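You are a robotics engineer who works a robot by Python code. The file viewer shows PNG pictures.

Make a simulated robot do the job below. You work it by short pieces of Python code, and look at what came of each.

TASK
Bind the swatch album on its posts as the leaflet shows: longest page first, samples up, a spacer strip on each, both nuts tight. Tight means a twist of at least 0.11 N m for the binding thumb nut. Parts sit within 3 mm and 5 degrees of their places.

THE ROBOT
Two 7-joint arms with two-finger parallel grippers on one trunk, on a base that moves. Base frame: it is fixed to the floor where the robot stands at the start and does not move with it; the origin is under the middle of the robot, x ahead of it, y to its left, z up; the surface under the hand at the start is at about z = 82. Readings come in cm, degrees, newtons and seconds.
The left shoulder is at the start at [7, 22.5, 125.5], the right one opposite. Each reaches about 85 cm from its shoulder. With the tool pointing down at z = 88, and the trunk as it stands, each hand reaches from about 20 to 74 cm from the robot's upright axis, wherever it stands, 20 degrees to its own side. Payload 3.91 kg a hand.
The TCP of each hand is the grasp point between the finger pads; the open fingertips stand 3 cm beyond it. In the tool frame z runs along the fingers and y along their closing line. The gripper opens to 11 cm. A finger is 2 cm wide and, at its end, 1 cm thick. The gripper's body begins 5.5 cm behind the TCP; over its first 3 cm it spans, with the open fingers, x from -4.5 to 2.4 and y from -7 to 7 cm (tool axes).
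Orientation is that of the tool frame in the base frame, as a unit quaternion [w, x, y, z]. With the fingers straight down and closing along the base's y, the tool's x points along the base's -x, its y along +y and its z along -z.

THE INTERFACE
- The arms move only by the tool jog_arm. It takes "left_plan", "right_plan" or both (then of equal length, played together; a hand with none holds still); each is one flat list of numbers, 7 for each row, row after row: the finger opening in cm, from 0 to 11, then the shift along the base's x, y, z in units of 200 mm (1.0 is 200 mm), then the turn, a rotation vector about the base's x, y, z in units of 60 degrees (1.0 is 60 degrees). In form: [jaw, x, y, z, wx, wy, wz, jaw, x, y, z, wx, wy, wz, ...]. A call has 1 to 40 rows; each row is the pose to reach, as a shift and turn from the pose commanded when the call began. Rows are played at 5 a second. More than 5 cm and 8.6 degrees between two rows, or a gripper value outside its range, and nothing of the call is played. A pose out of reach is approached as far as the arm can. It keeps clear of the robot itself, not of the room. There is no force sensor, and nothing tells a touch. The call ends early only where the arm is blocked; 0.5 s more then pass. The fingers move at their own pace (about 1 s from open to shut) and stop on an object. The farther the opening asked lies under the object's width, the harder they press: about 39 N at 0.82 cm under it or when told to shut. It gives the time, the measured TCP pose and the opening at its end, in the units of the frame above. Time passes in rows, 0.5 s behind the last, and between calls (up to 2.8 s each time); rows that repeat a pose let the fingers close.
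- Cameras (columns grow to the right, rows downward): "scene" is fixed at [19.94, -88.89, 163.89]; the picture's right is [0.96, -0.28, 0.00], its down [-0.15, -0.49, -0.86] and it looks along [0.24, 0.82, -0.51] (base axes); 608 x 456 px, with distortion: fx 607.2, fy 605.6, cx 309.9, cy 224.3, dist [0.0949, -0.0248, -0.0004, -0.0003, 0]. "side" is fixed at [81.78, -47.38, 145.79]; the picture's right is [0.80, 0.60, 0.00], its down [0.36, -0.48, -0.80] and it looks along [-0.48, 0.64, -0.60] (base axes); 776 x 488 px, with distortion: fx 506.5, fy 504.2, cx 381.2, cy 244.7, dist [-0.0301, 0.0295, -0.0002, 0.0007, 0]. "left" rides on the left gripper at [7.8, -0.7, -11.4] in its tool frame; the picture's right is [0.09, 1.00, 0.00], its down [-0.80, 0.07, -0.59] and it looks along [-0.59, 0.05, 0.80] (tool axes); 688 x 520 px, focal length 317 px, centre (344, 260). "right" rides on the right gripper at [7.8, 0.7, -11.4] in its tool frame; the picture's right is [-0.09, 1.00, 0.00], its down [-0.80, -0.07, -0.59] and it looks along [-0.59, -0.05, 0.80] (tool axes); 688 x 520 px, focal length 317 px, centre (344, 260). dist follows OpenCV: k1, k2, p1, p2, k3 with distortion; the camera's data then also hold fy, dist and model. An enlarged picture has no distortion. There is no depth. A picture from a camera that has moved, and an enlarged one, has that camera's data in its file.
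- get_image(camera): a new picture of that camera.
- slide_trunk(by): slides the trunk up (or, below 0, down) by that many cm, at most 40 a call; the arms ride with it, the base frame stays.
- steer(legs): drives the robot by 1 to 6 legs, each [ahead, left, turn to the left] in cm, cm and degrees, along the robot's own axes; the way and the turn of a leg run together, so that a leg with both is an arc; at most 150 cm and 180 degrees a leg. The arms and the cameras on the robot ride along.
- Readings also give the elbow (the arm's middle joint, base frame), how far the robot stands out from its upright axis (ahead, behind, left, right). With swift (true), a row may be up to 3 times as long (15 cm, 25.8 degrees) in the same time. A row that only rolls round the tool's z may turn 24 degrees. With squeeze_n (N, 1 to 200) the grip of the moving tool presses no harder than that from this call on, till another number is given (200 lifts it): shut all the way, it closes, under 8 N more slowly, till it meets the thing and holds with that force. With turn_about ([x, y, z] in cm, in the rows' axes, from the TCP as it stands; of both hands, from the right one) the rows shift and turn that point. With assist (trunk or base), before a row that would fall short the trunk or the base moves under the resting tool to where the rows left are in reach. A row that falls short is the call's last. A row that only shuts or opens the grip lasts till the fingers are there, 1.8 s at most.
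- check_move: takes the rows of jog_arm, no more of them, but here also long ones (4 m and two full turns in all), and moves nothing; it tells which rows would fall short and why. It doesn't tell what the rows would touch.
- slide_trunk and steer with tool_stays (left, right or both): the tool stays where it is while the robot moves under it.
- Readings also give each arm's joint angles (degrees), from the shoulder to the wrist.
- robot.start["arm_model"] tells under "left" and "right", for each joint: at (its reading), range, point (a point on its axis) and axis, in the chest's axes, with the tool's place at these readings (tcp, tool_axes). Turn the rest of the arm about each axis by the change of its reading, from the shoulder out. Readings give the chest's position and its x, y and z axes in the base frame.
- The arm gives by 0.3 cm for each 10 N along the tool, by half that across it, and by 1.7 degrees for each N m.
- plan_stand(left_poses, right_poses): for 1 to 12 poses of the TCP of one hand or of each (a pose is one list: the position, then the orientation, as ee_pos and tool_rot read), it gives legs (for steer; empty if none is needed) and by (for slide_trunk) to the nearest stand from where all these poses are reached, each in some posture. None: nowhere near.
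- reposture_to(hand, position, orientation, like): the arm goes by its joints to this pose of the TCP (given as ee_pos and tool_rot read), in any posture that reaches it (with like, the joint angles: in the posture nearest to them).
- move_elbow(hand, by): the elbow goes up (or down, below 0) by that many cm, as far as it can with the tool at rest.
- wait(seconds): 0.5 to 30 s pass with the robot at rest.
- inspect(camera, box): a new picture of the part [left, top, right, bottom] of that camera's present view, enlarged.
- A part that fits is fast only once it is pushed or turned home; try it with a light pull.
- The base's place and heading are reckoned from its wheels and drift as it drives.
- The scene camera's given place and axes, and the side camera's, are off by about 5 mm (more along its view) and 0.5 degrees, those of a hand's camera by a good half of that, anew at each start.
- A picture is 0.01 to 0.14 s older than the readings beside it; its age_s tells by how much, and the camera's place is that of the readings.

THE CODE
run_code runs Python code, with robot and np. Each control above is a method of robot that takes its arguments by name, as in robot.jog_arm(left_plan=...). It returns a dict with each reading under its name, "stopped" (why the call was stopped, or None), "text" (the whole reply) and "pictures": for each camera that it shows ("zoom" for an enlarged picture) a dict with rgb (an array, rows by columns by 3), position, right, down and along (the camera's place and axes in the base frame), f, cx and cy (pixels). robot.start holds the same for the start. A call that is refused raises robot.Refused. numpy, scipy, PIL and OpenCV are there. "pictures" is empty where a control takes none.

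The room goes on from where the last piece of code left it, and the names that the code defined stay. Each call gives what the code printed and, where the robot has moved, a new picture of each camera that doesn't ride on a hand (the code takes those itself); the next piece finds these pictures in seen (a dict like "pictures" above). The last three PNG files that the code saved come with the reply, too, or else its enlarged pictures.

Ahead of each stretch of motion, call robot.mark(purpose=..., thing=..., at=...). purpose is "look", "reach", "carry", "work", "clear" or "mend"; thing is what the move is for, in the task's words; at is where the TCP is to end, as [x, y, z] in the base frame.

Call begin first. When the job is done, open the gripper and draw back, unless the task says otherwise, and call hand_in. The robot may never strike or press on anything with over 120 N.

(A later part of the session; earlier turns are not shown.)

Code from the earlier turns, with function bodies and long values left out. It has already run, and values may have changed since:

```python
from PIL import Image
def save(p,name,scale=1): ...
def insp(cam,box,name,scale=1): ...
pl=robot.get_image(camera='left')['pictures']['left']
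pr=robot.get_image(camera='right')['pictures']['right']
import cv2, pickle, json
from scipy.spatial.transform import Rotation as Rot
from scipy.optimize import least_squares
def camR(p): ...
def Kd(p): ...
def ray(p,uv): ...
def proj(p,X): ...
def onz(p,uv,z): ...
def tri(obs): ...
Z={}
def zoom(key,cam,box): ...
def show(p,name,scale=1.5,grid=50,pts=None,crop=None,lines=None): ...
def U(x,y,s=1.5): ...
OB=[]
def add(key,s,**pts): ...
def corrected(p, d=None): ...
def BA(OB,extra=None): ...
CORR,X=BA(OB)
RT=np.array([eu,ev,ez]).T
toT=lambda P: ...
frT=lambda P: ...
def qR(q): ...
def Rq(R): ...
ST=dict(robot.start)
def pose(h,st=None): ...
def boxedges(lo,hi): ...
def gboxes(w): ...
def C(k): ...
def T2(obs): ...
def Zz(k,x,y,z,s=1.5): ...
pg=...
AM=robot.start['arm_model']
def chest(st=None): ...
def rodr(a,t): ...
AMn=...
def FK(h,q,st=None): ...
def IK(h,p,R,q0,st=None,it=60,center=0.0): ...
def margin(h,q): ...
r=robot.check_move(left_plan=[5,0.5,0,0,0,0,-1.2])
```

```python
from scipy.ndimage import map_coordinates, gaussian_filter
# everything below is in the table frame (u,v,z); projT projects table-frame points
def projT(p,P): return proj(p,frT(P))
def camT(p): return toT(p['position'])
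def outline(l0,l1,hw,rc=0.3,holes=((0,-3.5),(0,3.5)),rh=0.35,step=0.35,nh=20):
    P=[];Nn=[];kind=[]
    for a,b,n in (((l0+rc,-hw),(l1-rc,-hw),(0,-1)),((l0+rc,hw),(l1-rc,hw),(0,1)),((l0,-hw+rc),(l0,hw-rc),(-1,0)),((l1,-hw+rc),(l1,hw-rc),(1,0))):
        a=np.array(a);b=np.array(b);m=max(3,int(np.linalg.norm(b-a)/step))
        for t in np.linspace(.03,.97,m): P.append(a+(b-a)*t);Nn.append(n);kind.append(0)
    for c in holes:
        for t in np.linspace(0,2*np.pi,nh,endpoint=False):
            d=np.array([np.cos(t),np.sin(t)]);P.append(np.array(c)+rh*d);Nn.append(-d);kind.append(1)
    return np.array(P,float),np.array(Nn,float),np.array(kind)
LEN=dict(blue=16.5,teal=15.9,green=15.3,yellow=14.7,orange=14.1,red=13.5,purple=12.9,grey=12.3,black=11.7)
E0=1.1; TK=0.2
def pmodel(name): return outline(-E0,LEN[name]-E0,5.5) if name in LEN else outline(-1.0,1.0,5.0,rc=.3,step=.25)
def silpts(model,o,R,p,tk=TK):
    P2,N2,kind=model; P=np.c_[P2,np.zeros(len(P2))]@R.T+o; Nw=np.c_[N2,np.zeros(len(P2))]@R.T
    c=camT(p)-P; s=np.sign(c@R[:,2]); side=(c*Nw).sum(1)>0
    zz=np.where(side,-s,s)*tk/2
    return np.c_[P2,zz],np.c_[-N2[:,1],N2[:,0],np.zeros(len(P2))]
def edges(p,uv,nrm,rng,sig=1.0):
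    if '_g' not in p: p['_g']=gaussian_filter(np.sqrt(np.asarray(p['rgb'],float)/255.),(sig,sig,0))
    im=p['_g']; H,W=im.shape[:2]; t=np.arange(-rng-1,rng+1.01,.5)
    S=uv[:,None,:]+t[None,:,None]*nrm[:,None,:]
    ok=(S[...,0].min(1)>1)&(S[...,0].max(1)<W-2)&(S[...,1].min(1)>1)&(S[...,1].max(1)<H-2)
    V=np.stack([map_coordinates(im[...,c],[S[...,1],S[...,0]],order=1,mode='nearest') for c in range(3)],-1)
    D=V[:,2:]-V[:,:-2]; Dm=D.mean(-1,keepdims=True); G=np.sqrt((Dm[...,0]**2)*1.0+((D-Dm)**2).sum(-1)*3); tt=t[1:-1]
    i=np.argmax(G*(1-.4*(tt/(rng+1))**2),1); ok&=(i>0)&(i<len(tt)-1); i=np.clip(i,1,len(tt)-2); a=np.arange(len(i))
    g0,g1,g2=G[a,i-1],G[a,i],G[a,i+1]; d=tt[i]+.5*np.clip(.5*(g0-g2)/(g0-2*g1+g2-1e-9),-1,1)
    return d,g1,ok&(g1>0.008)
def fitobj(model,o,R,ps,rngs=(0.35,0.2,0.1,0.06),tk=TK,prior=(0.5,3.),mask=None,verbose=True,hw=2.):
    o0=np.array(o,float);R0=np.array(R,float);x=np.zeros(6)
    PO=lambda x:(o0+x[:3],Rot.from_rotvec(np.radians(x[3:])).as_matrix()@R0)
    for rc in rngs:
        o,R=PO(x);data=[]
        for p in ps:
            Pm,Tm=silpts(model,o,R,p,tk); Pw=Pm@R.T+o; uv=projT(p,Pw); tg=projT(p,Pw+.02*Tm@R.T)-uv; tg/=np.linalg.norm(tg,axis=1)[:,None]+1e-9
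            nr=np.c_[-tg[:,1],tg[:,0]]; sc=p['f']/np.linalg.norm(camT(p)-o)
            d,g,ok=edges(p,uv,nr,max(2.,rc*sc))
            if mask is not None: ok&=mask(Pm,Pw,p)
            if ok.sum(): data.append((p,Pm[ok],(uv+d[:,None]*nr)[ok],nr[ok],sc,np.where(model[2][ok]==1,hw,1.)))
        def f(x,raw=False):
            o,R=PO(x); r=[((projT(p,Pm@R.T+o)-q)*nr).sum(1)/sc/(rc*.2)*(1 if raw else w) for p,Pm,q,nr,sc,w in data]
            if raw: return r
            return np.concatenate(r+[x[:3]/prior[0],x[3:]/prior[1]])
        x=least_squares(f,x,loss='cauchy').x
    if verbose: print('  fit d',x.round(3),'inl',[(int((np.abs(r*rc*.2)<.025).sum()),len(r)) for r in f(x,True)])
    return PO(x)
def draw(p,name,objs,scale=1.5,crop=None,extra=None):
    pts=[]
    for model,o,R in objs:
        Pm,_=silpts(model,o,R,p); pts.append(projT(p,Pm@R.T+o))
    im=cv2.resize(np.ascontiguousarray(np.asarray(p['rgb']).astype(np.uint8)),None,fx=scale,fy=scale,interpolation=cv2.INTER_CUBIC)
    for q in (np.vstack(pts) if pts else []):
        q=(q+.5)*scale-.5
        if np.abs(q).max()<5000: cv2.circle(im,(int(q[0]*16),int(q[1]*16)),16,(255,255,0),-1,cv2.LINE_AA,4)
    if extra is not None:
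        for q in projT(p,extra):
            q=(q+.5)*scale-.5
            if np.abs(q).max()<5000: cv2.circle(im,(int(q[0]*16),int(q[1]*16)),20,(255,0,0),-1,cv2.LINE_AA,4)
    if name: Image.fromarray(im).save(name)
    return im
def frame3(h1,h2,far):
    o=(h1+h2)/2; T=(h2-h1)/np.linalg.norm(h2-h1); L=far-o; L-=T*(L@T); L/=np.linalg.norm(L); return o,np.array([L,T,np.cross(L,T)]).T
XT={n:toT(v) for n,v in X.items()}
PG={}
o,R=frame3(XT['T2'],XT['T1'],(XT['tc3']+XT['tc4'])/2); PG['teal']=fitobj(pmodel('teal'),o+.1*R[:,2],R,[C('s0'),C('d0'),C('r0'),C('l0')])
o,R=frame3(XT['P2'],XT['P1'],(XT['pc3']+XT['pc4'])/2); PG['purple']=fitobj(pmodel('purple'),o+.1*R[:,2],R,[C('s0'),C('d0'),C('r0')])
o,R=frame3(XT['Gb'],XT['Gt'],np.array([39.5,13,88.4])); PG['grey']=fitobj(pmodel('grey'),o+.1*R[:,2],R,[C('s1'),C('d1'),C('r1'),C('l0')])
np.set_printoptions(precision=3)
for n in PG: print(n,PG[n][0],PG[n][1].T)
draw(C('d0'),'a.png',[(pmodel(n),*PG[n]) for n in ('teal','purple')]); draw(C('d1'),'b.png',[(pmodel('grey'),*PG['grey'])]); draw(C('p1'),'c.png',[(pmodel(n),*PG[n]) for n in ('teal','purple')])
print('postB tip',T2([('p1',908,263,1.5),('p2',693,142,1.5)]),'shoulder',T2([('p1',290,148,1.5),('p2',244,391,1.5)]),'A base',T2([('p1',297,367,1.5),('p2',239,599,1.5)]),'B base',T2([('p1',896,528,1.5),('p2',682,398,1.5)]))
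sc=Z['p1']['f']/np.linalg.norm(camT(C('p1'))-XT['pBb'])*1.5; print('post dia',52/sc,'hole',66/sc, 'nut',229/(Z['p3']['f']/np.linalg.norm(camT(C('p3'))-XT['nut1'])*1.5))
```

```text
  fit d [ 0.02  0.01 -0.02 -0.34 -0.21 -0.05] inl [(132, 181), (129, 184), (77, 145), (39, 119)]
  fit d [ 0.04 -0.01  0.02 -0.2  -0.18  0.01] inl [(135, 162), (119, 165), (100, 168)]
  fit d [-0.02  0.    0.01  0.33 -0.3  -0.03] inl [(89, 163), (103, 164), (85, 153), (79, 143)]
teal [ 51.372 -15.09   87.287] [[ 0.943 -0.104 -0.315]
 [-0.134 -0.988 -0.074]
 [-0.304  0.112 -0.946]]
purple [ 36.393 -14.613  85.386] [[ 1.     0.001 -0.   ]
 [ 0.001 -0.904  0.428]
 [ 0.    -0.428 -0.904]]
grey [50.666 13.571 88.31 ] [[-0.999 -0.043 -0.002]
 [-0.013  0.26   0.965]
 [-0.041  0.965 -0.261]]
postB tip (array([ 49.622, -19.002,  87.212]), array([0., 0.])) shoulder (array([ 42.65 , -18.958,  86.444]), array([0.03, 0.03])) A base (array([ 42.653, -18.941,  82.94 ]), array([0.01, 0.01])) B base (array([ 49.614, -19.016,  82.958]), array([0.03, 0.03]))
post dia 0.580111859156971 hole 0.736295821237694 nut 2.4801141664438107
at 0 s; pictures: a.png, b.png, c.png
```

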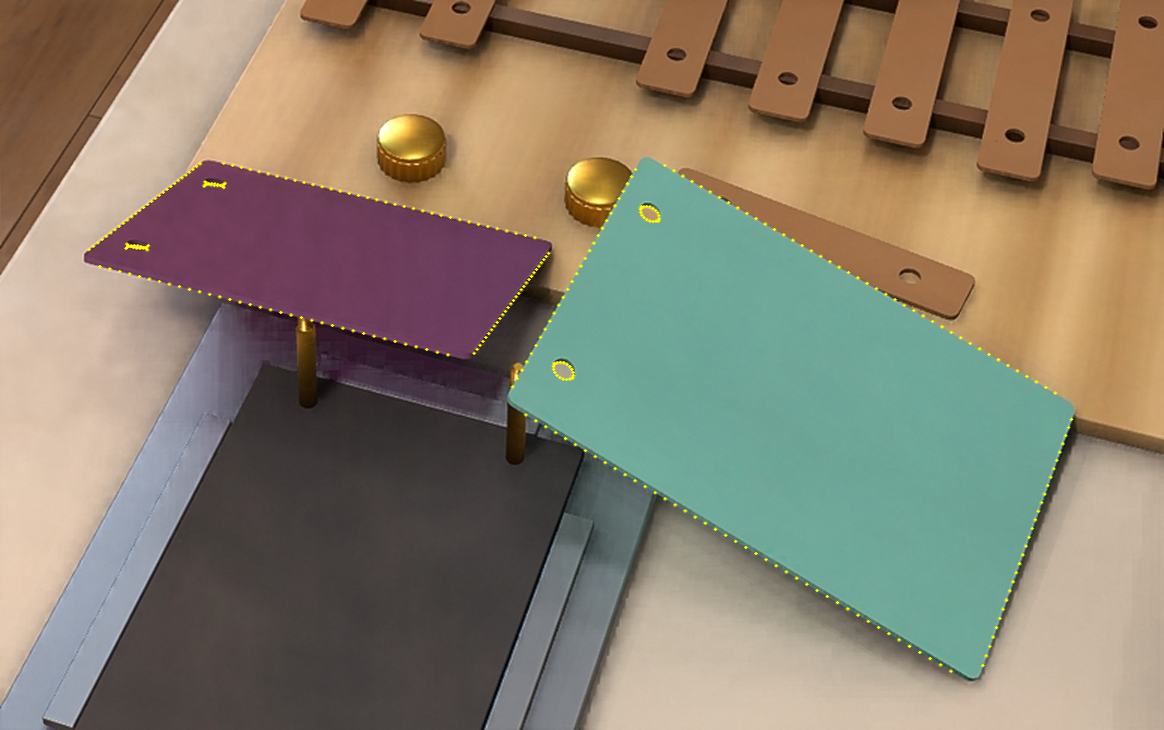

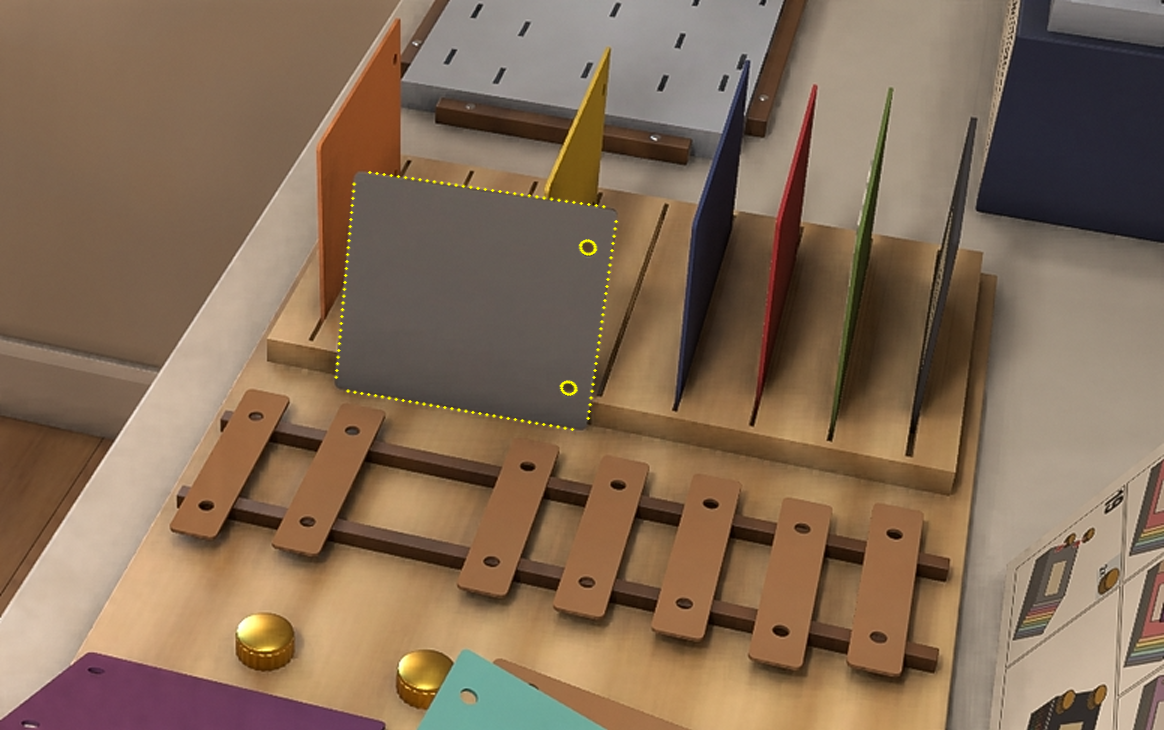

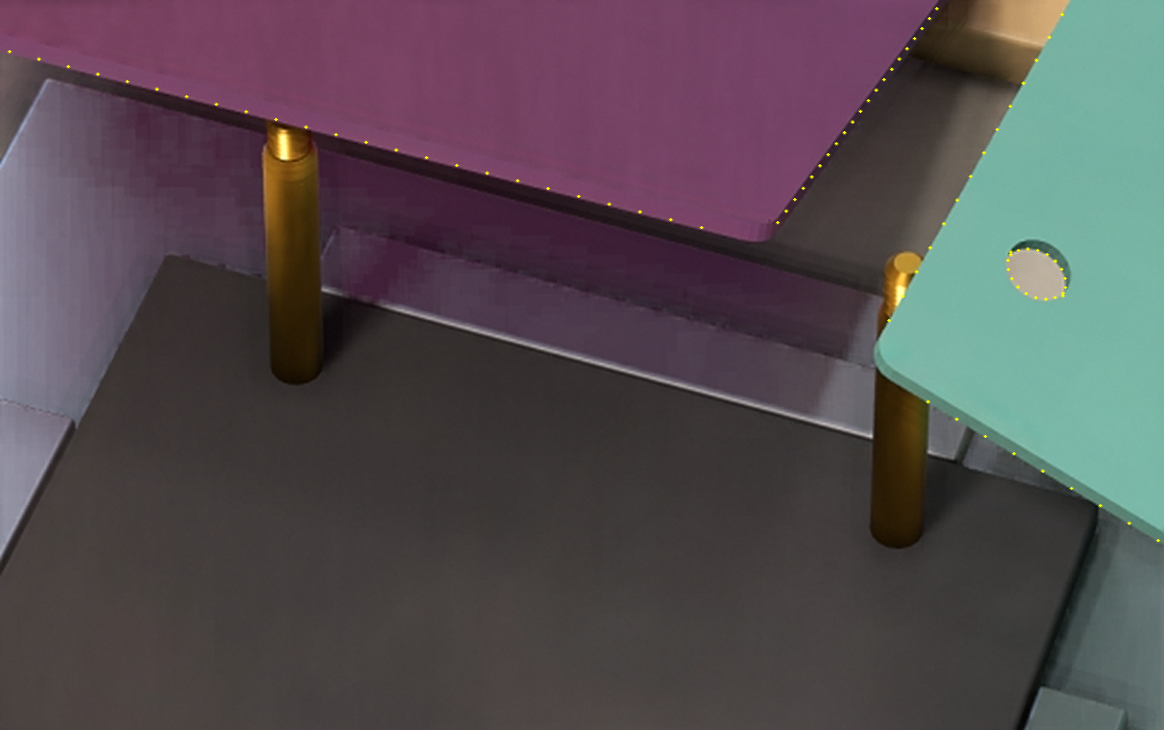

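```python
add('p1',1.5,pBt2=(908,263),pAb2=(297,367),pBb2=(896,528)); add('p2',1.5,pBt2=(693,142),pAb2=(239,599),pBb2=(682,398))
prs=[('S%da'%i,'S%db'%i) for i in range(1,8)]+[('pAb2','pBb2'),('T1','T2'),('P1','P2'),('Gt','Gb'),('L1','L2')]
def extra(X):
    r=[np.array([(np.linalg.norm(X[a]-X[b])-7)/.03 for a,b in prs])]
    zs=np.array([X['S%d%s'%(i,s)][2] for i in range(1,8) for s in 'ab']); r.append((zs-zs.mean())/.03); return r
CORR,X=BA(OB,extra); print(CORR); XT={n:toT(v) for n,v in X.items()}
print({n:XT[n] for n in ('pAb2','pBb2','pBt2','nut1','nut2','L1','L2','S1a','S7b')})
PG['teal']=fitobj(pmodel('teal'),*PG['teal'],[C('s0'),C('d0'),C('r0'),C('l0')])
PG['purple']=fitobj(pmodel('purple'),*PG['purple'],[C('s0'),C('d0'),C('r0')])
PG['grey']=fitobj(pmodel('grey'),*PG['grey'],[C('s1'),C('d1'),C('r1'),C('l0')])
RRACK=np.array([[0,-1,0],[0,0,1],[-1,0,0.]]).T
def rx(d): return Rot.from_euler('x',d,degrees=True).as_matrix()
def ry(d): return Rot.from_euler('y',d,degrees=True).as_matrix()
def rz(d): return Rot.from_euler('z',d,degrees=True).as_matrix()
SLOT=37.8+3.58*np.arange(9)
zoom('r2','right',[500,20,688,300])
for n,i in dict(orange=0,yellow=3,blue=5,red=6,green=7,black=8).items():
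    o=np.array([SLOT[i]-.2,22.1+LEN[n]/2-E0,88.6]); 
    PG[n]=fitobj(pmodel(n),o,ry(-2)@RRACK,[C('s1'),C('d1'),C('l2'),C('r2')]+([C('l1')] if i==0 else []),rngs=(.25,.15,.08,.05),prior=(.3,1.)); print(n,PG[n][0],PG[n][1][:,1],PG[n][1][:,0])
objs=[(pmodel(n),*PG[n]) for n in LEN if n not in('teal','purple','grey')]
draw(C('s1'),'a.png',objs);draw(C('d1'),'b.png',objs);draw(C('l2'),'c.png',objs)
```

```text
rms 0.22142916074070204 []
{'scene': array([ 0.   , -0.125,  0.48 ,  0.068, -0.068, -0.561]), 'side': array([ 0.004, -0.112, -0.229, -0.313, -0.017,  0.004]), 'left': array([-0.037, -0.151, -0.042,  0.05 ,  0.04 ,  0.116]), 'right': array([-0.046, -0.027,  0.159,  0.029, -0.014,  0.054])}
{'pAb2': array([ 42.689, -19.021,  82.834]), 'pBb2': array([ 49.676, -19.085,  82.846]), 'pBt2': array([ 49.68 , -19.069,  87.106]), 'nut1': array([42.219, -7.079, 83.804]), 'nut2': array([49.189, -7.117, 83.788]), 'L1': array([53.291, -5.938, 83.014]), 'L2': array([60.17 , -7.244, 82.977]), 'S1a': array([37.063,  0.012, 83.82 ]), 'S7b': array([66.484,  7.915, 83.824])}
  fit d [ 0.05  -0.072 -0.093  0.081 -0.069  0.017] inl [(128, 182), (133, 184), (88, 145), (45, 128)]
  fit d [ 0.02  -0.058 -0.115  0.025 -0.073 -0.024] inl [(134, 162), (132, 165), (122, 168)]
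  fit d [ 0.071  0.01  -0.128 -0.104  0.038  0.008] inl [(100, 162), (115, 164), (73, 151), (78, 138)]
  fit d [-0.02   0.25  -0.036  0.248 -0.431  0.163] inl [(103, 162), (60, 126), (47, 99), (89, 136)]
orange [37.58  28.3   88.564] [-0.042 -0.004  0.999] [ 0.003 -1.    -0.004]
  fit d [ 0.153  0.365 -0.081  0.437  0.444  0.159] inl [(37, 62), (35, 83), (59, 135), (10, 86)]
yellow [48.493 28.715 88.519] [-0.027 -0.008  1.   ] [ 0.003 -1.    -0.008]
  fit d [ 0.055  0.261 -0.034  0.065 -0.136  0.112] inl [(74, 142), (84, 165), (90, 137), (19, 96)]
blue [55.555 29.511 88.566] [-0.037 -0.001  0.999] [ 0.002 -1.    -0.001]
  fit d [ 0.022  0.266 -0.013  0.179 -0.315  0.099] inl [(50, 124), (97, 153), (58, 90), (18, 125)]
red [59.102 28.016 88.587] [-0.04  -0.003  0.999] [ 0.002 -1.    -0.003]
  fit d [ 0.067  0.25  -0.073 -1.237 -0.651  0.083] inl [(27, 124), (90, 140), (47, 103), (9, 91)]
green [62.727 28.9   88.527] [-0.046  0.022  0.999] [ 0.001 -1.     0.022]
  fit d [0.101 0.034 0.024 1.097 0.81  0.747] inl [(42, 104), (47, 117), (7, 46), (8, 99)]
black [66.341 26.884 88.624] [-0.021 -0.02   1.   ] [ 0.013 -1.    -0.019]
at 0 s; pictures: a.png, b.png, c.png
```

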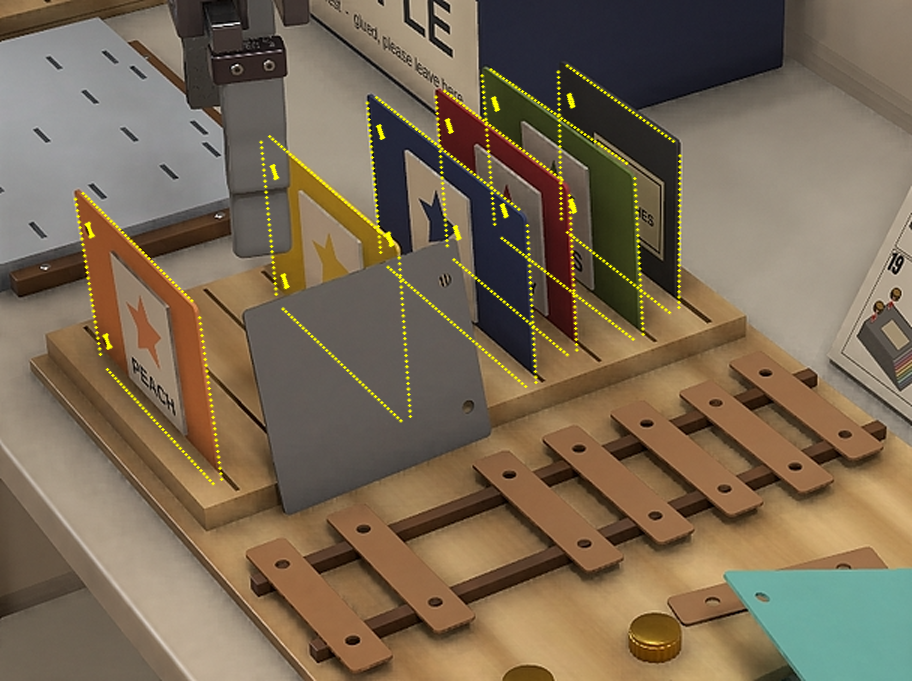

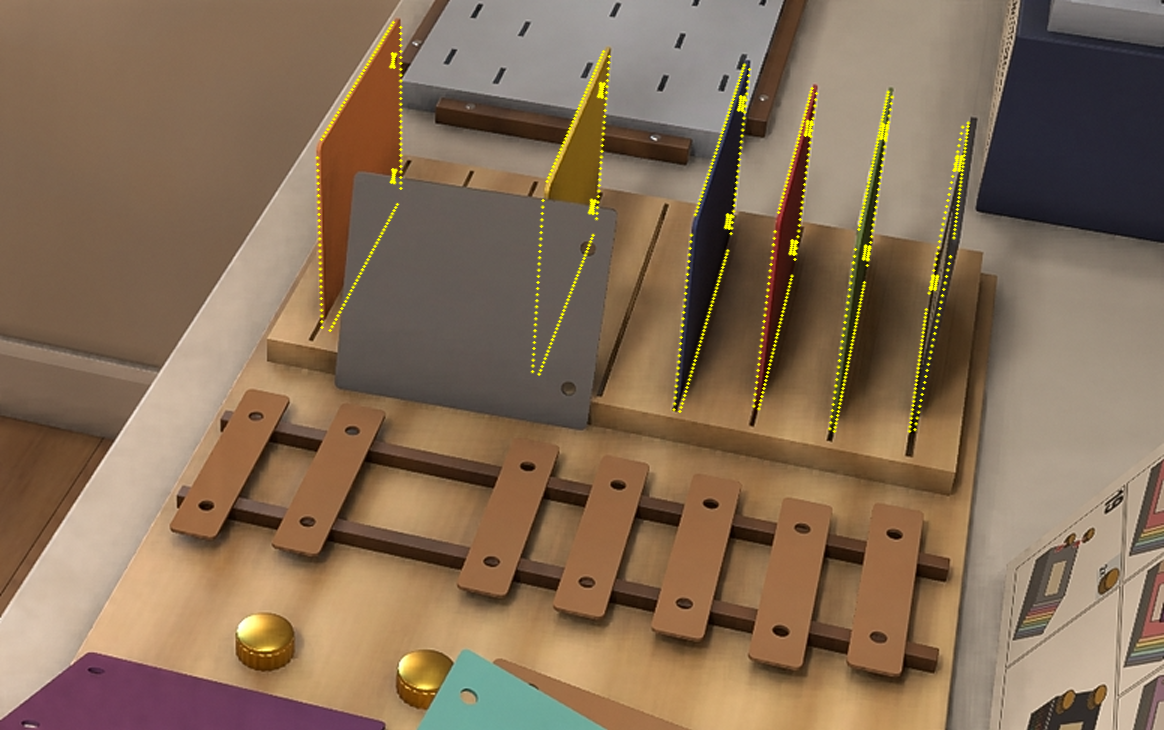

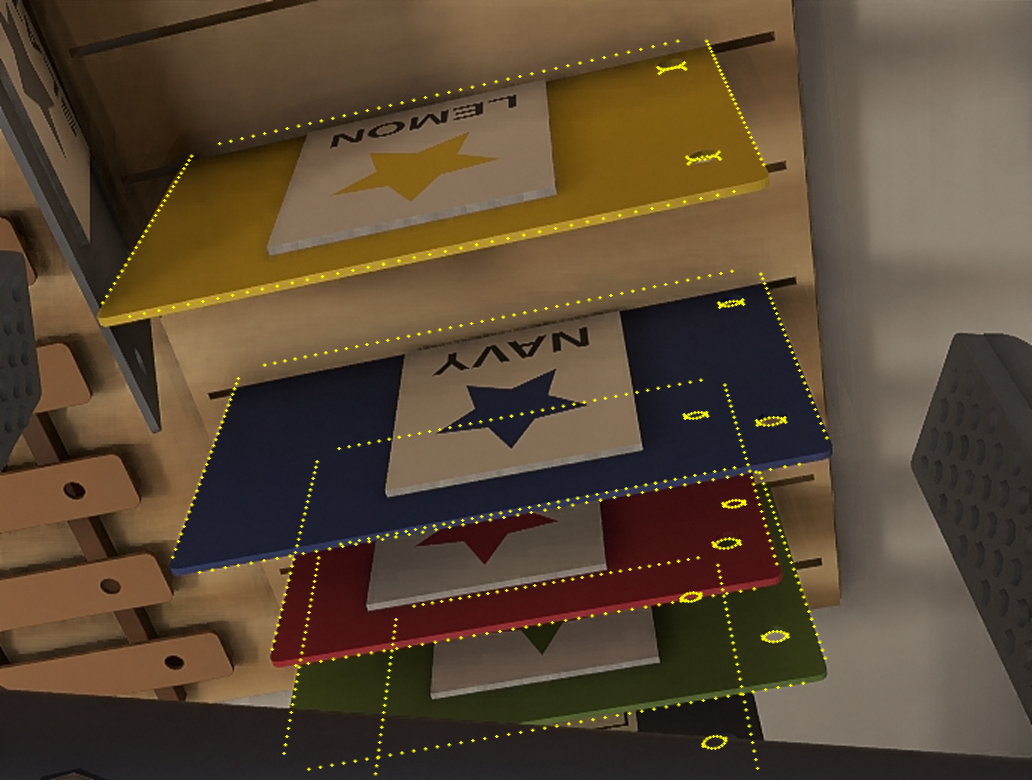

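```python
def onpage(k,x,y,o,R,off=0.1,s=1.5):
    oo,v=ray(C(k),U(x,y,s)); oo=toT(oo);v=toT(v); n=R[:,2]; t=((o+off*n-oo)@n)/(v@n); return (oo+t*v-o)@R
print('blue patch',onpage('l2',387,490,*PG['blue'],.25),onpage('l2',642,445,*PG['blue'],.25))
print('red patch',onpage('l2',367,605,*PG['red'],.25),onpage('l2',606,566,*PG['red'],.25))
print('orange patch',onpage('s1',111,254,*PG['orange'],.25),onpage('s1',168,309,*PG['orange'],.25),onpage('s1',184,436,*PG['orange'],.25))
zoom('k1','side',[420,195,510,255]); zoom('k2','left',[205,10,435,185]); zoom('k3','side',[360,235,440,290]);zoom('k4','side',[480,170,570,275])
show(Z['k1'],'a.png');show(Z['k3'],'b.png');show(Z['k4'],'c.png')
for nm,pts in dict(s1=[(49,293),(867,69)],s2=[(118,464),(886,269)],s3=[(179,614),(902,444)],s4=[(234,748),(915,597)]).items(): print(nm,[Zz('l1',x,y,84.25) for x,y in pts])
print('slot w',Zz('l1',886,263,84.25),Zz('l1',886,275,84.25))
print('slot ends',T2([('s1',237,489,1.5),('d1',312,339,1.5),('r1',609,133,1.5),('l1',49,293,1.5)]),T2([('s1',543,380,1.5),('d1',675,409,1.5),('l2',208,396,1.5),('r1',646,550,1.5)]),T2([('s1',710,321,1.5),('d1',909,455,1.5)]))
print('far ends',T2([('l1',886,269,1.5),('d1',472,172,1.5),('s1',205,290,1.5)]),T2([('l1',928,733,1.5),('d1',666,205,1.5)]))
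o,R=frame3(XT['S1a'],XT['S1b'],XT['S1a']+[1,0,0]); print(R)
print('spacer',[onpage('l0',x,y,o,R,0) for x,y in ((184,127),(224,189),(486,113),(458,48))])
```

```text
blue patch [9.778 3.827 0.25 ] [3.222 3.933 0.25 ]
red patch [9.798 3.853 0.25 ] [3.216 3.949 0.25 ]
orange patch [3.297 3.743 0.25 ] [10.01   3.916  0.25 ] [ 9.714 -4.001  0.25 ]
s1 [array([37.804, 13.227, 84.25 ]), array([37.787, 31.54 , 84.25 ])]
s2 [array([41.402, 13.227, 84.25 ]), array([41.392, 31.562, 84.25 ])]
s3 [array([44.991, 13.24 , 84.25 ]), array([45.013, 31.569, 84.25 ])]
s4 [array([48.61 , 13.265, 84.25 ]), array([48.611, 31.553, 84.25 ])]
slot w [41.279 31.573 84.25 ] [41.506 31.55  84.25 ]
slot ends (array([37.823, 13.23 , 84.276]), array([0.01, 0.04, 0.03, 0.02])) (array([55.763, 13.218, 84.299]), array([0.02, 0.06, 0.01, 0.06])) (array([66.563, 13.189, 84.325]), array([0.02, 0.02]))
far ends (array([42.399, 30.462, 85.172]), array([1.47, 0.81, 1.98])) (array([52.194, 31.558, 84.2  ]), array([0.06, 0.06]))
[[ 1.    -0.002 -0.   ]
 [ 0.002  1.    -0.001]
 [ 0.     0.001  1.   ]]
spacer [array([-1.024, -5.359,  0.   ]), array([ 1.068, -5.387,  0.   ]), array([0.944, 5.486, 0.   ]), array([-1.04 ,  5.581, -0.   ])]
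at 0 s; pictures: a.png, b.png, c.png
```

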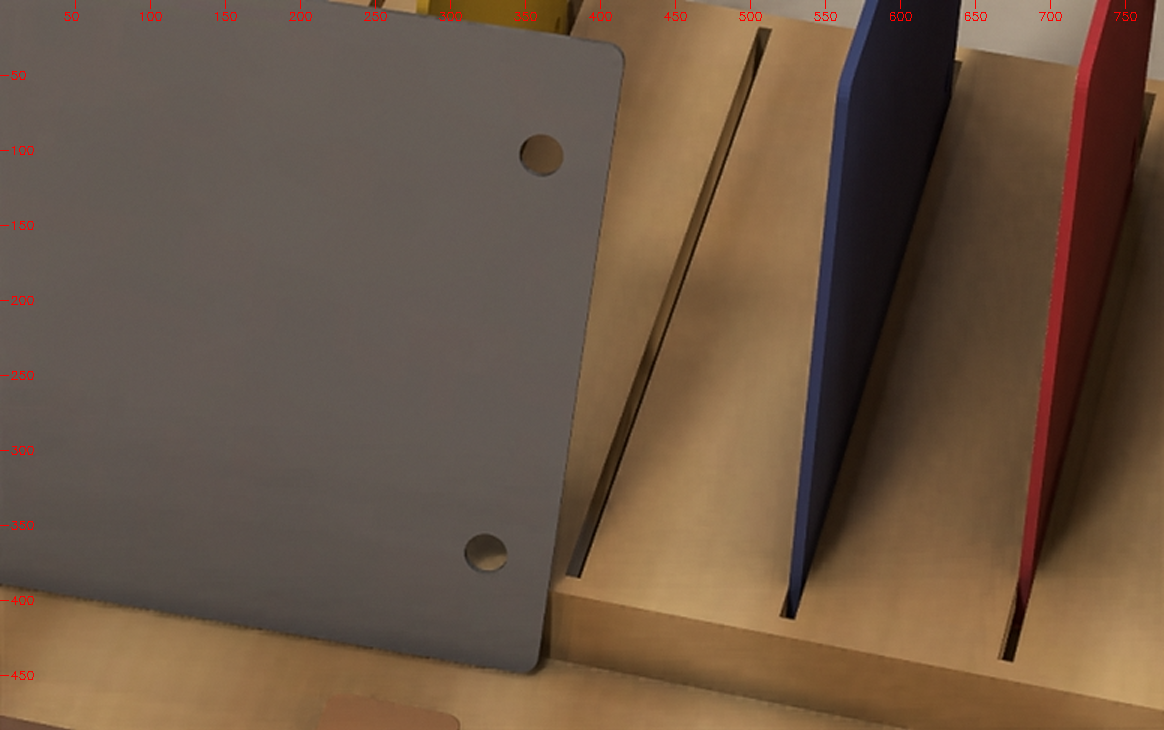

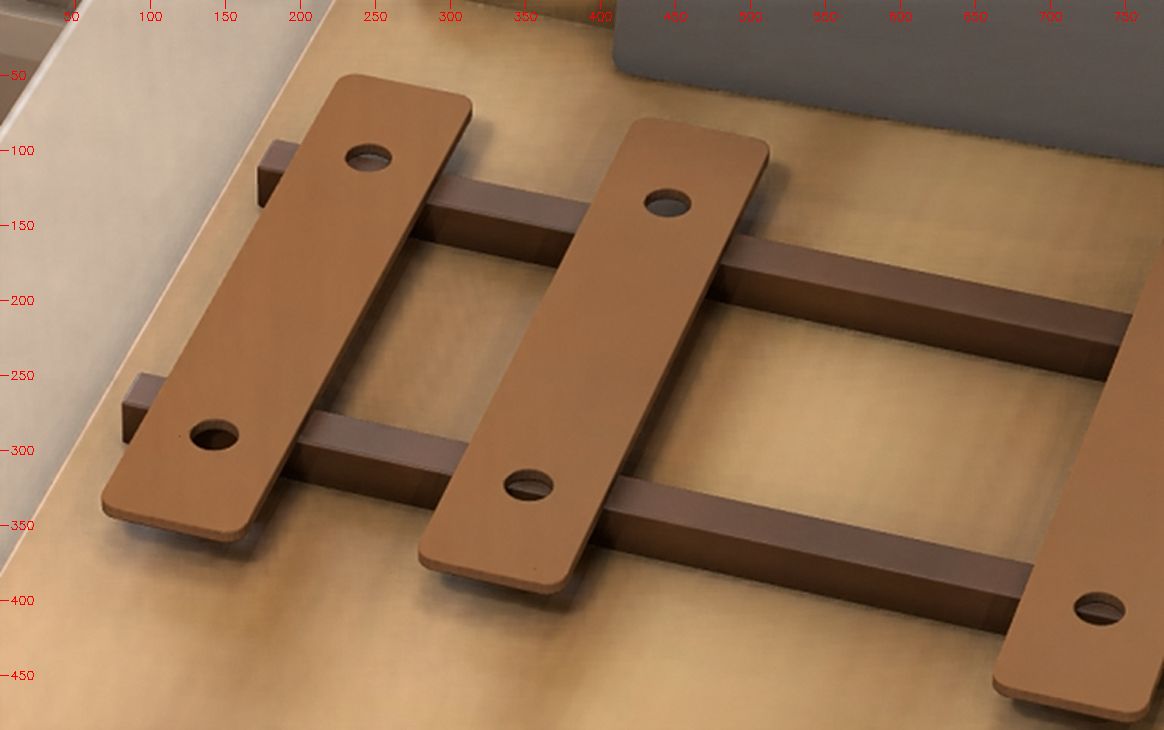

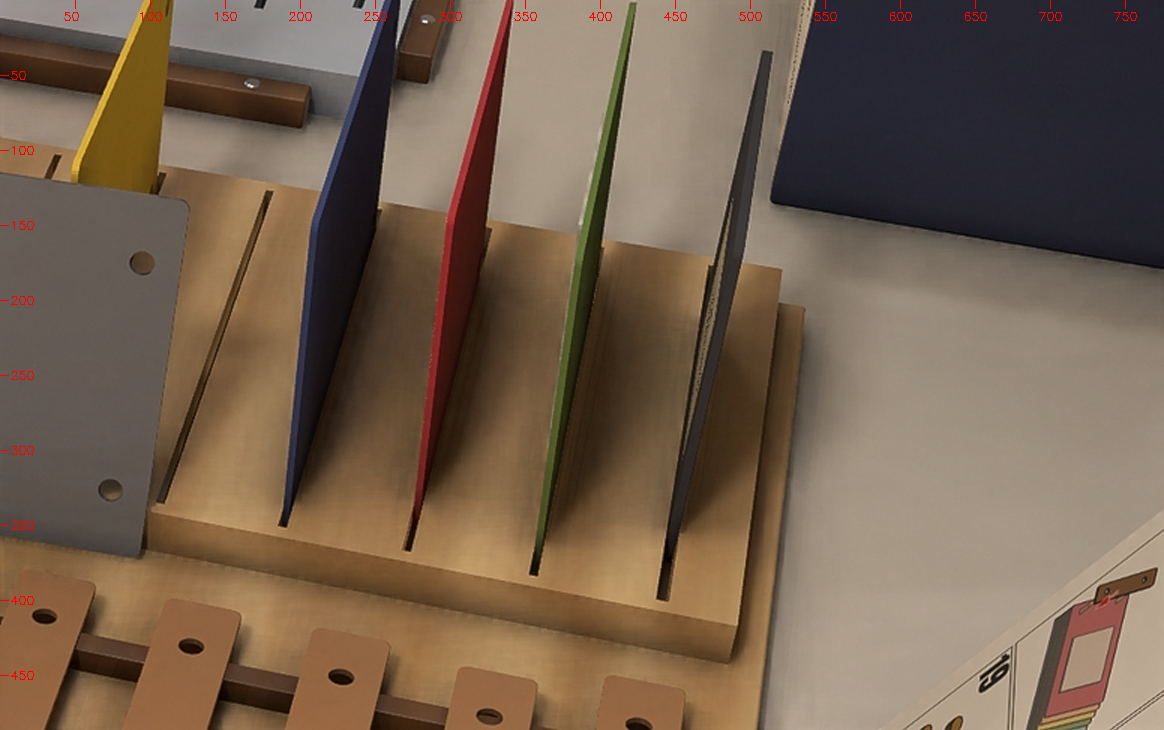

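```python
from scipy.spatial.transform import Slerp
SLOT=37.8+3.6*np.arange(9); ZRACK=84.25
PA=np.array([42.689,-19.015,82.84]);PB=np.array([49.678,-19.077,82.84]);ZTIP=87.11; PM=(PA+PB)/2
AYAW=np.degrees(np.arctan2(*(PB-PA)[1::-1])); RALB=rz(AYAW)@np.array([[0,-1,0],[1,0,0],[0,0,1.]]).T
def poseT(h,st=None):
    p,R=pose(h,st); return toT(p),RT.T@R
def mul(A,B): return A[0]+A[1]@B[0],A[1]@B[1]
def inv(A): return -A[1].T@A[0],A[1].T
def ang(R): return np.degrees(np.linalg.norm(Rot.from_matrix(R).as_rotvec()))
def toolR(z,x):
    z=np.array(z,float);z/=np.linalg.norm(z);x=np.array(x,float);x-=z*(x@z);x/=np.linalg.norm(x);return np.array([x,np.cross(z,x),z]).T
def gL(name,Lc=None,depth=1.4): return np.array([LEN[name]/2-E0 if Lc is None else Lc,5.5+3-depth,0]),toolR([0,-1,0],[-1,0,0])
def gR(name,a=35,depth=1.9):
    a=np.radians(a); z=np.array([-np.sin(a),np.cos(a),0]); x=np.array([-np.cos(a),-np.sin(a),0])
    tip=np.array([LEN[name]-E0,-5.5,0])+z*depth+x*0.35
    return tip-3*z,toolR(z,x)
def albpose(z,beta): return np.array([PM[0],PM[1],z]),rz(AYAW)@rx(-beta)@rz(-AYAW)@RALB
def lerp(A,B,t):
    return A[0]+(B[0]-A[0])*t,Rot.from_rotvec(t*Rot.from_matrix(B[1]@A[1].T).as_rotvec()).as_matrix()@A[1]
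def follow(h,q,poses,center=0.02,n=None):
    Q=[];bad=0;p,R,_,_=FK(h,q);A=(toT(p),RT.T@R)
    for B in poses:
        m=n or max(1,int(max(np.linalg.norm(B[0]-A[0])/6,ang(B[1]@A[1].T)/12)))
        for t in np.arange(1,m+1)/m:
            P=lerp(A,B,t); q,e=IK(h,frT(P[0]),RT@P[1],q,center=center,it=15); bad=max(bad,e); Q.append(q)
        A=B
    return np.array(Q),bad
qL0=np.array(ST['left_joint angles']);qR0=np.array(ST['right_joint angles'])
print(albpose(86,12)[1].T)
lift=mul((PG['blue'][0]+[0,0,13],RRACK),gL('blue'))
Q,b=follow('left',qL0,[lift]); qLr=Q[-1]; print('L rack',qLr,b)
for a in (15,30,45,60):
    Q,b=follow('right',qR0,[mul(albpose(92,12),gR('blue',a)),mul(albpose(86,12),gR('blue',a))]); print('R place',a,Q[-1].round(0),b,margin('right',Q).min(0).round(0),toT(FK('right',Q[-1])[2][[3,5]]).round(0).tolist())
RSP=toolR([0,0,-1],[0,1,0]); RPO=toolR([0,0,-1],[1,0,0])
for nm,ps in dict(black=[mul(PG['black'],gL('black'))],sp7=[(np.array([66.4,4,86.6]),RSP)],sp1=[(np.array([37,4,86.6]),RSP)],post=[(np.array([46,4,90]),RSP),(PM+[0,0,3],RPO)],post2=[(np.array([46,4,90]),RSP),(PM+[0,0,3],toolR([0,0,-1],[-1,0.01,0]))]).items():
    Q,b=follow('left',qLr,ps); print(nm,Q[-1].round(0),round(b,4),toT(FK('left',Q[-1])[2][3]).round(0))
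```

```text
[[-0.009 -0.978  0.208]
 [ 1.    -0.009  0.   ]
 [ 0.002  0.208  0.978]]
L rack [-24.189 138.792  10.146 104.215 -55.457  36.3    59.028] 3.5811015178849057e-06
R place 15 [  74.   50. -146.   96.   76.   -6. -171.] 0.8920078009327991 [20. 44.  1.  1.  8. 82.  1.] [[11.0, -50.0, 118.0], [26.0, -39.0, 93.0]]
R place 30 [  79.   53. -146.   92.   67.   11. -171.] 0.7875505607272896 [19. 46.  1.  2. 17. 83.  1.] [[10.0, -51.0, 120.0], [28.0, -43.0, 95.0]]
R place 45 [  82.   52. -146.   85.   63.   27. -171.] 0.7318447197468655 [19. 48.  1.  6. 21. 83.  1.] [[11.0, -51.0, 121.0], [31.0, -47.0, 96.0]]
R place 60 [  80.   48. -146.   73.   66.   42. -171.] 0.7453919154790474 [17. 47.  1.  9. 18. 69.  1.] [[12.0, -50.0, 120.0], [33.0, -50.0, 95.0]]
black [-62. 143.  24.  74. -48.  32.  55.] 0.0 [ 40.  29. 136.]
sp7 [-65. 146.  33.  67. -40.  30.  73.] 0.9124 [ 41.  27. 135.]
sp1 [-65. 146.  39. 124. -46.  -6. 102.] 0.289 [ 41.  27. 135.]
post [-65. 146.  55.  92. -51.   9.  15.] 1.4873 [ 41.  27. 135.]
post2 [-65. 146.  66.  93. -65.   2. 171.] 1.5848 [ 41.  27. 136.]
at 0 s; pictures: none, as the robot has not moved
```

```python
from scipy.optimize import lsq_linear
def IK(h,p,R,q0,st=None,it=60,center=0.0,keep=2.):
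    q=np.array(q0,float); rng=AMn[h]['rng']; mid=rng.mean(1); half=(rng[:,1]-rng[:,0])/2
    q=np.clip(q,rng[:,0]+keep+.01,rng[:,1]-keep-.01)
    for k in range(it):
        pp,RR,pts,axs=FK(h,q,st)
        e=np.r_[(p-pp)/20,Rot.from_matrix(R@RR.T).as_rotvec()]
        if np.linalg.norm(e)<3e-4 and (center==0 or k>3): break
        J=np.vstack([np.cross(axs,pp-pts).T/20,axs.T]); s=(q-mid)/half
        d0=np.zeros(7)
        if center and k<3: d0=-center*s**7
        lo=np.maximum(np.radians(rng[:,0]+keep-q),-.35);hi=np.minimum(np.radians(rng[:,1]-keep-q),.35)
        A=np.vstack([J,.01*np.eye(7)]);b=np.r_[e,.01*d0]; dq=np.linalg.lstsq(A,b,rcond=None)[0]
        if (dq<lo).any() or (dq>hi).any(): dq=lsq_linear(A,b,(lo,hi),method='bvls').x
        q=q+np.degrees(dq)
    return q,np.linalg.norm(e)
rs=np.random.RandomState(0)
def allsol(h,P,n=40,top=6):
    rng=AMn[h]['rng'];S=[]
    for i in range(n):
        q,e=IK(h,frT(P[0]),RT@P[1],rs.uniform(rng[:,0],rng[:,1]),it=30)
        if e<2e-3: S.append(q)
    S.sort(key=lambda q:-margin(h,q).min()); out=[]
    for q in S:
        if all(np.abs(q-o).max()>20 for o in out): out.append(q)
    for q in out[:top]: print('    ',q.round(0),'m',margin(h,q).min().round(0),'elbow',toT(FK(h,q)[2][3]).round(0))
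    return out
for a in (15,45):
    print('R place',a); allsol('right',mul(albpose(86,12),gR('blue',a)))
for nm,P in dict(blue=mul(PG['blue'],gL('blue')),black=mul(PG['black'],gL('black')),sp7=(np.array([66.4,4,86.6]),RSP),sp1=(np.array([37,4,86.6]),RSP),post=(PM+[0,0,3],RPO)).items():
    print(nm); allsol('left',P)
```

```text
R place 15
     [ -3.  60. -49. 103.  29.  15. 125.] m 41.0 elbow [ -7. -48. 109.]
     [-24.  26.   0. 104. -22.  17.  96.] m 40.0 elbow [-13. -33. 100.]
     [  46.   63. -113.  100.   57.    5.  141.] m 27.0 elbow [  2. -51. 114.]
     [ -7. -17.  43.  96. -75.  -8.  67.] m 6.0 elbow [  0. -16.  96.]
     [168. 126. 145. 104.  19.  17. 120.] m 2.0 elbow [-10. -45. 107.]
R place 45
     [  3.  59. -33.  92. -19.  39. 117.] m 52.0 elbow [ -5. -48. 109.]
     [ 15.  65. -53.  92.  -2.  41. 127.] m 45.0 elbow [ -4. -50. 112.]
     [ -3.  43.  -9.  88. -49.  32.  99.] m 35.0 elbow [ -6. -43. 103.]
     [  68.   63. -130.   89.   43.   34.  155.] m 17.0 elbow [  5. -52. 119.]
     [  1.  20.  18.  80. -82.  10.  82.] m 2.0 elbow [ -1. -34.  98.]
blue
     [-46. 126.  21. 103. -54.  15.  58.] m 20.0 elbow [ 35.  37. 137.]
     [121. -12. 136. 105.  45.  18. 109.] m 11.0 elbow [ 37.   7. 140.]
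     [  94.   70. -101.   99.  -81.   -1.   47.] m 3.0 elbow [ 34.  42. 126.]
black
     [107.  -4. 128.  71.  57.  27. 129.] m 19.0 elbow [ 41.  10. 133.]
     [ 104.   47. -124.   67.  -71.   16.   38.] m 13.0 elbow [ 40.  33. 130.]
     [ 91.  -9.  99.  63.  81.   5. 145.] m 3.0 elbow [ 41.   7. 126.]
     [  92.   50. -102.   63.  -81.    4.   32.] m 3.0 elbow [ 40.  33. 126.]
     [  33.   12.   17.   79.   -1. -113.  -91.] m 2.0 elbow [ 32.  20. 102.]
     [ 114.   42. -145.   71.  -58.   27.   48.] m 2.0 elbow [ 40.  31. 133.]
sp7
     [ 43.   3.  11.  51. -57. -97. -26.] m 18.0 elbow [ 35.  14. 105.]
     [  38.    1.   -6.   59.   32.  -98. -100.] m 17.0 elbow [ 33.  13. 103.]
     [ 36.   1.   1.  63.   1. -98. -75.] m 17.0 elbow [ 32.  14. 102.]
     [  84.   20. -108.   43.  -71.   11.   43.] m 13.0 elbow [ 43.  19. 122.]
     [  93.   18. -134.   52.  -55.   28.   60.] m 13.0 elbow [ 44.  18. 126.]
     [  49.   -4.   -5.   41.   74.  -91. -140.] m 10.0 elbow [ 36.  10. 107.]
sp1
     [  94.   40. -122.  122.  -63.  -12.   96.] m 21.0 elbow [ 42.  29. 126.]
     [  75.   45. -100.  120.  -77.  -19.   91.] m 7.0 elbow [ 40.  32. 119.]
     [ -16.    4.  -14.  125.   -0. -108.  -57.] m 7.0 elbow [ 8. 23. 96.]
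     [  -8.   20.  -31.  124.   38. -110.  -74.] m 5.0 elbow [14. 29. 97.]
post
     [  88.   -4. -117.   66.  -65.    9.   -1.] m 19.0 elbow [ 41.   7. 124.]
     [  22.  -16.  -22.   75.  -26. -102. -111.] m 7.0 elbow [ 23.   7. 100.]
     [  35.  -14.  -49.   59.   80. -108.  167.] m 4.0 elbow [ 28.   5. 103.]
     [ 104.  -14. -144.   73.  -37.   27.   22.] m 3.0 elbow [ 38.   3. 131.]
     [  26.  -20.  -10.   67.  -61. -105.  -84.] m 3.0 elbow [ 24.   5. 101.]
     [ 72.  -0. -89.  58. -82. -16. -15.] m 2.0 elbow [ 40.   9. 117.]
at 0 s; pictures: none, as the robot has not moved
```

```python
CMD={h:poseT(h) for h in ('left','right')}; JAW={'left':11.,'right':11.}
def rel(h,P,jaw,base=None):
    B=base or CMD[h]
    return [float(jaw)]+[float(x) for x in frT(P[0]-B[0])/20]+[float(x) for x in np.degrees(frT(Rot.from_matrix(P[1]@B[1].T).as_rotvec()))/60]
def chk(L=None,R=None):
    kw={}
    if L: kw['left_plan']=[x for P in L for x in rel('left',P,JAW['left'])]
    if R: kw['right_plan']=[x for P in R for x in rel('right',P,JAW['right'])]
    try: return robot.check_move(**kw)['text']
    except robot.Refused as e: return 'REF '+str(e)
up=lambda P,d:(P[0]+np.array([0,0,d]),P[1])
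gb=mul(PG['blue'],gL('blue')); gk=mul(PG['black'],gL('black'))
print(chk(L=[up(gb,5),gb,up(gb,8)]))
print(chk(L=[up(gk,5),gk,up(gk,8)]))
print(chk(L=[up(gb,5),(np.array([46,4,98]),RSP),(np.array([46,4,86.6]),RSP),(PM+[0,0,10],RPO),(PM+[0,0,3],RPO)]))
print(chk(L=[up(gb,5),(np.array([66,4,98]),RSP),(np.array([66,4,86.6]),RSP)]))
print(chk(R=[mul(albpose(95,12),gR('blue',35)),mul(albpose(86,12),gR('blue',35))]))
gp=mul(PG['purple'],(np.array([9.6,5.5+3-1.4,0]),toolR([0,-1,0],[-1,0,0]))); print(gp)
print(chk(R=[up(gp,8),gp]))
print(robot.plan_stand(left_poses=[list(frT(P[0]))+Rq(RT@P[1]) for P in (gb,gk,up(gk,8),(np.array([66,4,86.6]),RSP),(PM+[0,0,3],RPO))]))
print('base front',[toT(onz(C('R'),U(x,y),20)) for x,y in ((468,58),(540,52),(385,15))], [T2([('R',468,58,1.5),('SD',296,337,1)])])
```

```text
every row is in reach
every row is in reach
left hand would fall short: row 3, 4, 5 (row 3: joint 1, 2 at its end (1 is at the shoulder); short by 3.4 cm and 0.0 degrees; another posture of the arm reaches the last pose; with assist the robot looks for a place from which the rows are in reach)
left hand would fall short: row 2, 3 (row 2: joint 1, 2 at its end (1 is at the shoulder); short by 5.5 cm and 0.0 degrees; another posture of the arm reaches the last pose; with assist the robot looks for a place from which the rows are in reach)
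right hand would fall short: row 1, 2 (row 1: joint 3, 7 at its end (1 is at the shoulder); short by 19.7 cm and 50.0 degrees; another posture of the arm reaches the last pose; with assist the robot looks for a place from which the rows are in reach)
(array([ 46.015, -21.08 ,  88.322]), array([[-1.   , -0.001, -0.   ],
       [-0.001,  0.428,  0.904],
       [-0.001,  0.904, -0.428]]))
right hand would fall short: row 1, 2 (row 1: joint 3, 7 at its end (1 is at the shoulder); short by 16.2 cm and 36.0 degrees; another posture of the arm reaches the last pose; with assist the robot looks for a place from which the rows are in reach)
{'stopped': None, 'text': 'legs: [[7.5, 0.0, 0.0]]\nby: 0.0', 'legs': [[7.5, 0.0, 0.0]], 'by': 0.0, 'pictures': {}}
base front [array([ 21.924, -13.382,  20.   ]), array([26.271, -0.667, 20.   ]), array([ 10.515, -24.278,  20.   ])] [(array([22.852, -8.796, 68.346]), array([0.54, 0.54]))]
at 0 s; pictures: scene, side
```

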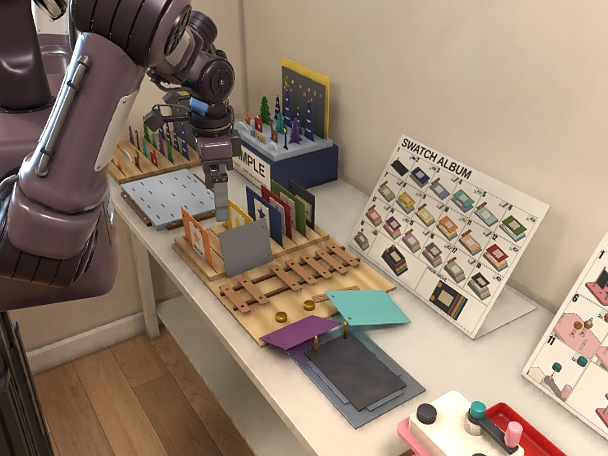

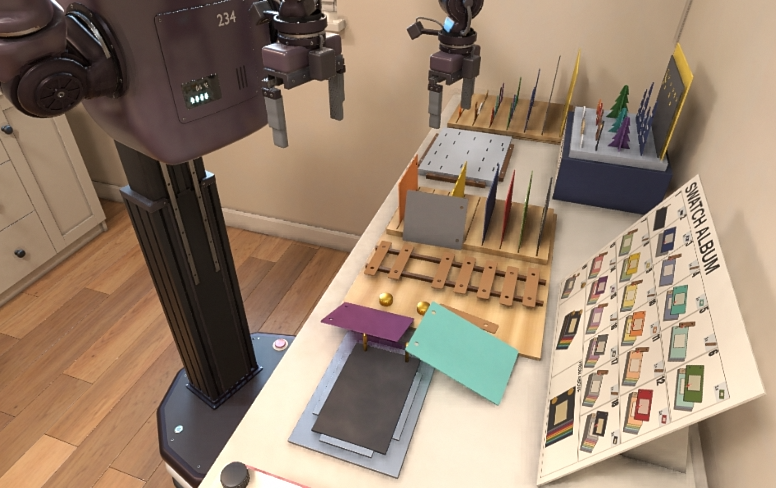

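```python
from scipy.optimize import minimize
def stz(dz): 
    s=dict(ST); s['chest position']=list(np.array(ST['chest position'])+[0,0,dz]); return s
def best(h,P,q,st=None,n=6,c=.3):
    for i in range(n): q,e=IK(h,frT(P[0]),RT@P[1],q,st,it=12,center=c)
    return q,e
qLo=np.array([100,45,-125,80,-65,15,50.]); qRo=np.array([15,60,-55,95,10,25,125.])
gt=lambda a: mul(PG['teal'],(np.array([-E0,-5.5,0])+(1.9-3)*np.array([np.cos(np.radians(a)),np.sin(np.radians(a)),0]),toolR([np.cos(np.radians(a)),np.sin(np.radians(a)),0],[np.sin(np.radians(a)),-np.cos(np.radians(a)),0])))
go=mul(PG['orange'],gL('orange'))
for dz in (0,5,10):
    s=stz(dz); print('dz',dz)
    for nm,P in dict(black=gk,blackup=up(gk,5),blueup=up(gb,5),orup=up(go,5),sp7=(np.array([66.4,4,86.6]),RSP),sp1=(np.array([37,4,86.6]),RSP),postA=(PA+[0,0,6],RPO),postB=(PB+[0,0,6],RPO),postup=(PM+[0,0,12],RPO),teal=gt(45)).items():
        q,e=best('left',P,qLo,s); print('  ',nm,q.round(0),round(e,3),margin('left',q).min().round(0),toT(FK('left',q,s)[2][3]).round(0))
    gp=mul(PG['purple'],(np.array([9.6,5.5+3-1.4,0]),toolR([0,-1,0],[1,0,0])))
    pr_=mul((np.array([41.4,28,92]),RRACK),(np.array([9.6,5.5+3-1.4,0]),toolR([0,-1,0],[1,0,0])))
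    for nm,P,q0 in (('place',mul(albpose(86,12),gR('blue',35)),qRo),('ppick',gp,[40,60,-80,90,10,60,-50]),('prack',pr_,[110,-10,-125,50,-60,20,100])):
        q,e=best('right',P,np.array(q0,float),s); print('  R',nm,q.round(0),round(e,3),margin('right',q).min().round(0),toT(FK('right',q,s)[2][3]).round(0))
```

```text
dz 0
   black [ 101.   48. -118.   66.  -75.   13.   36.] 0.0 9.0 [ 40.  33. 129.]
   blackup [ 110.   47. -123.   67.  -78.   18.   37.] 0.0 6.0 [ 40.  33. 132.]
   blueup [ 117.   68. -122.  101.  -81.    7.   50.] 0.0 3.0 [ 33.  41. 131.]
   orup [ 142.   76. -145.  140.  -82.    2.   76.] 0.16 2.0 [ 28.  45. 131.]
   sp7 [  85.   20. -112.   44.  -69.   13.   45.] 0.0 15.0 [ 43.  19. 122.]
   sp1 [  85.   43. -111.  121.  -70.  -16.   93.] 0.0 14.0 [ 41.  31. 123.]
   postA [  91.   -1. -113.   76.  -68.    7.    6.] 0.0 16.0 [ 41.   8. 126.]
   postB [  91.   -4. -115.   60.  -68.   13.   -6.] 0.0 16.0 [ 41.   7. 125.]
   postup [ 101.   -1. -115.   74.  -68.   18.    4.] 0.0 16.0 [ 41.   8. 131.]
   teal [ 39.  51. -92. 104.  28. -13. -27.] 0.0 40.0 [ 32.  36. 110.]
  R place [  5.  64. -47.  97.   7.  32. 128.] 0.0 44.0 [ -6. -49. 111.]
  R ppick [  71.   34. -104.   66.  -36.   57.  -62.] 0.0 43.0 [ 19. -45. 117.]
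  R prack [ 85. -21. -87.  68. -82.  -2.  71.] 0.418 2.0 [ 30. -20. 123.]
dz 5
   black [  92.   47. -113.   62.  -71.    9.   35.] 0.0 13.0 [ 41.  32. 130.]
   blackup [ 101.   48. -118.   66.  -75.   13.   36.] 0.0 9.0 [ 40.  33. 134.]
   blueup [ 105.   68. -115.   99.  -77.    2.   48.] 0.0 7.0 [ 34.  41. 133.]
   orup [ 52.  92. -62. 139. -82.  -9.  65.] 0.0 2.0 [ 24.  48. 131.]
   sp7 [  78.   15. -111.   33.  -66.   13.   41.] 0.0 18.0 [ 43.  16. 124.]
   sp1 [  74.   43. -108.  114.  -67.  -22.   86.] 0.0 17.0 [ 40.  31. 124.]
   postA [  83.   -2. -111.   69.  -68.    1.    1.] 0.0 16.0 [ 41.   7. 126.]
   postB [  82.   -6. -113.   52.  -67.    8.  -12.] 0.0 17.0 [ 40.   6. 126.]
   postup [  93.   -2. -114.   70.  -68.   11.    1.] 0.0 16.0 [ 41.   7. 131.]
   teal [ 32.  46. -88.  95.  29.  -7. -29.] 0.0 49.0 [ 31.  35. 112.]
  R place [  6.  57. -49.  88.   6.  36. 123.] 0.0 49.0 [ -5. -48. 113.]
  R ppick [  67.   28. -107.   56.  -33.   60.  -64.] 0.0 40.0 [ 20. -43. 119.]
  R prack [ 75. -21. -88.  64. -82. -10.  66.] 0.458 2.0 [ 29. -20. 124.]
dz 10
   black [  84.   45. -109.   56.  -67.    7.   32.] 0.0 17.0 [ 41.  31. 132.]
   blackup [  92.   47. -113.   62.  -71.    9.   35.] 0.0 13.0 [ 41.  32. 135.]
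   blueup [  93.   68. -110.   96.  -72.   -2.   46.] 0.0 12.0 [ 34.  41. 136.]
   orup [ 71.  90. -92. 134. -73. -17.  60.] 0.0 10.0 [ 25.  47. 135.]
   sp7 [  72.    6. -125.   18.  -58.   27.   44.] 0.0 16.0 [ 41.  12. 125.]
   sp1 [  67.   41. -108.  106.  -61.  -26.   79.] 0.0 23.0 [ 40.  30. 125.]
   postA [  74.   -4. -109.   61.  -66.   -5.   -6.] 0.0 18.0 [ 39.   7. 127.]
   postB [  75.   -9. -114.   41.  -65.    5.  -18.] 0.0 14.0 [ 38.   4. 127.]
   postup [  85.   -3. -113.   63.  -67.    5.   -4.] 0.0 17.0 [ 41.   7. 132.]
   teal [ 26.  40. -84.  84.  30.  -0. -31.] 0.0 54.0 [ 29.  33. 114.]
  R place [  8.  50. -52.  76.   5.  42. 120.] 0.0 52.0 [ -3. -46. 116.]
  R ppick [  62.   20. -109.   41.  -31.   65.  -68.] 0.0 38.0 [ 21. -39. 121.]
  R prack [ 63. -21. -85.  60. -80. -23.  57.] 0.431 2.0 [ 27. -19. 123.]
at 0 s; pictures: none, as the robot has not moved
```

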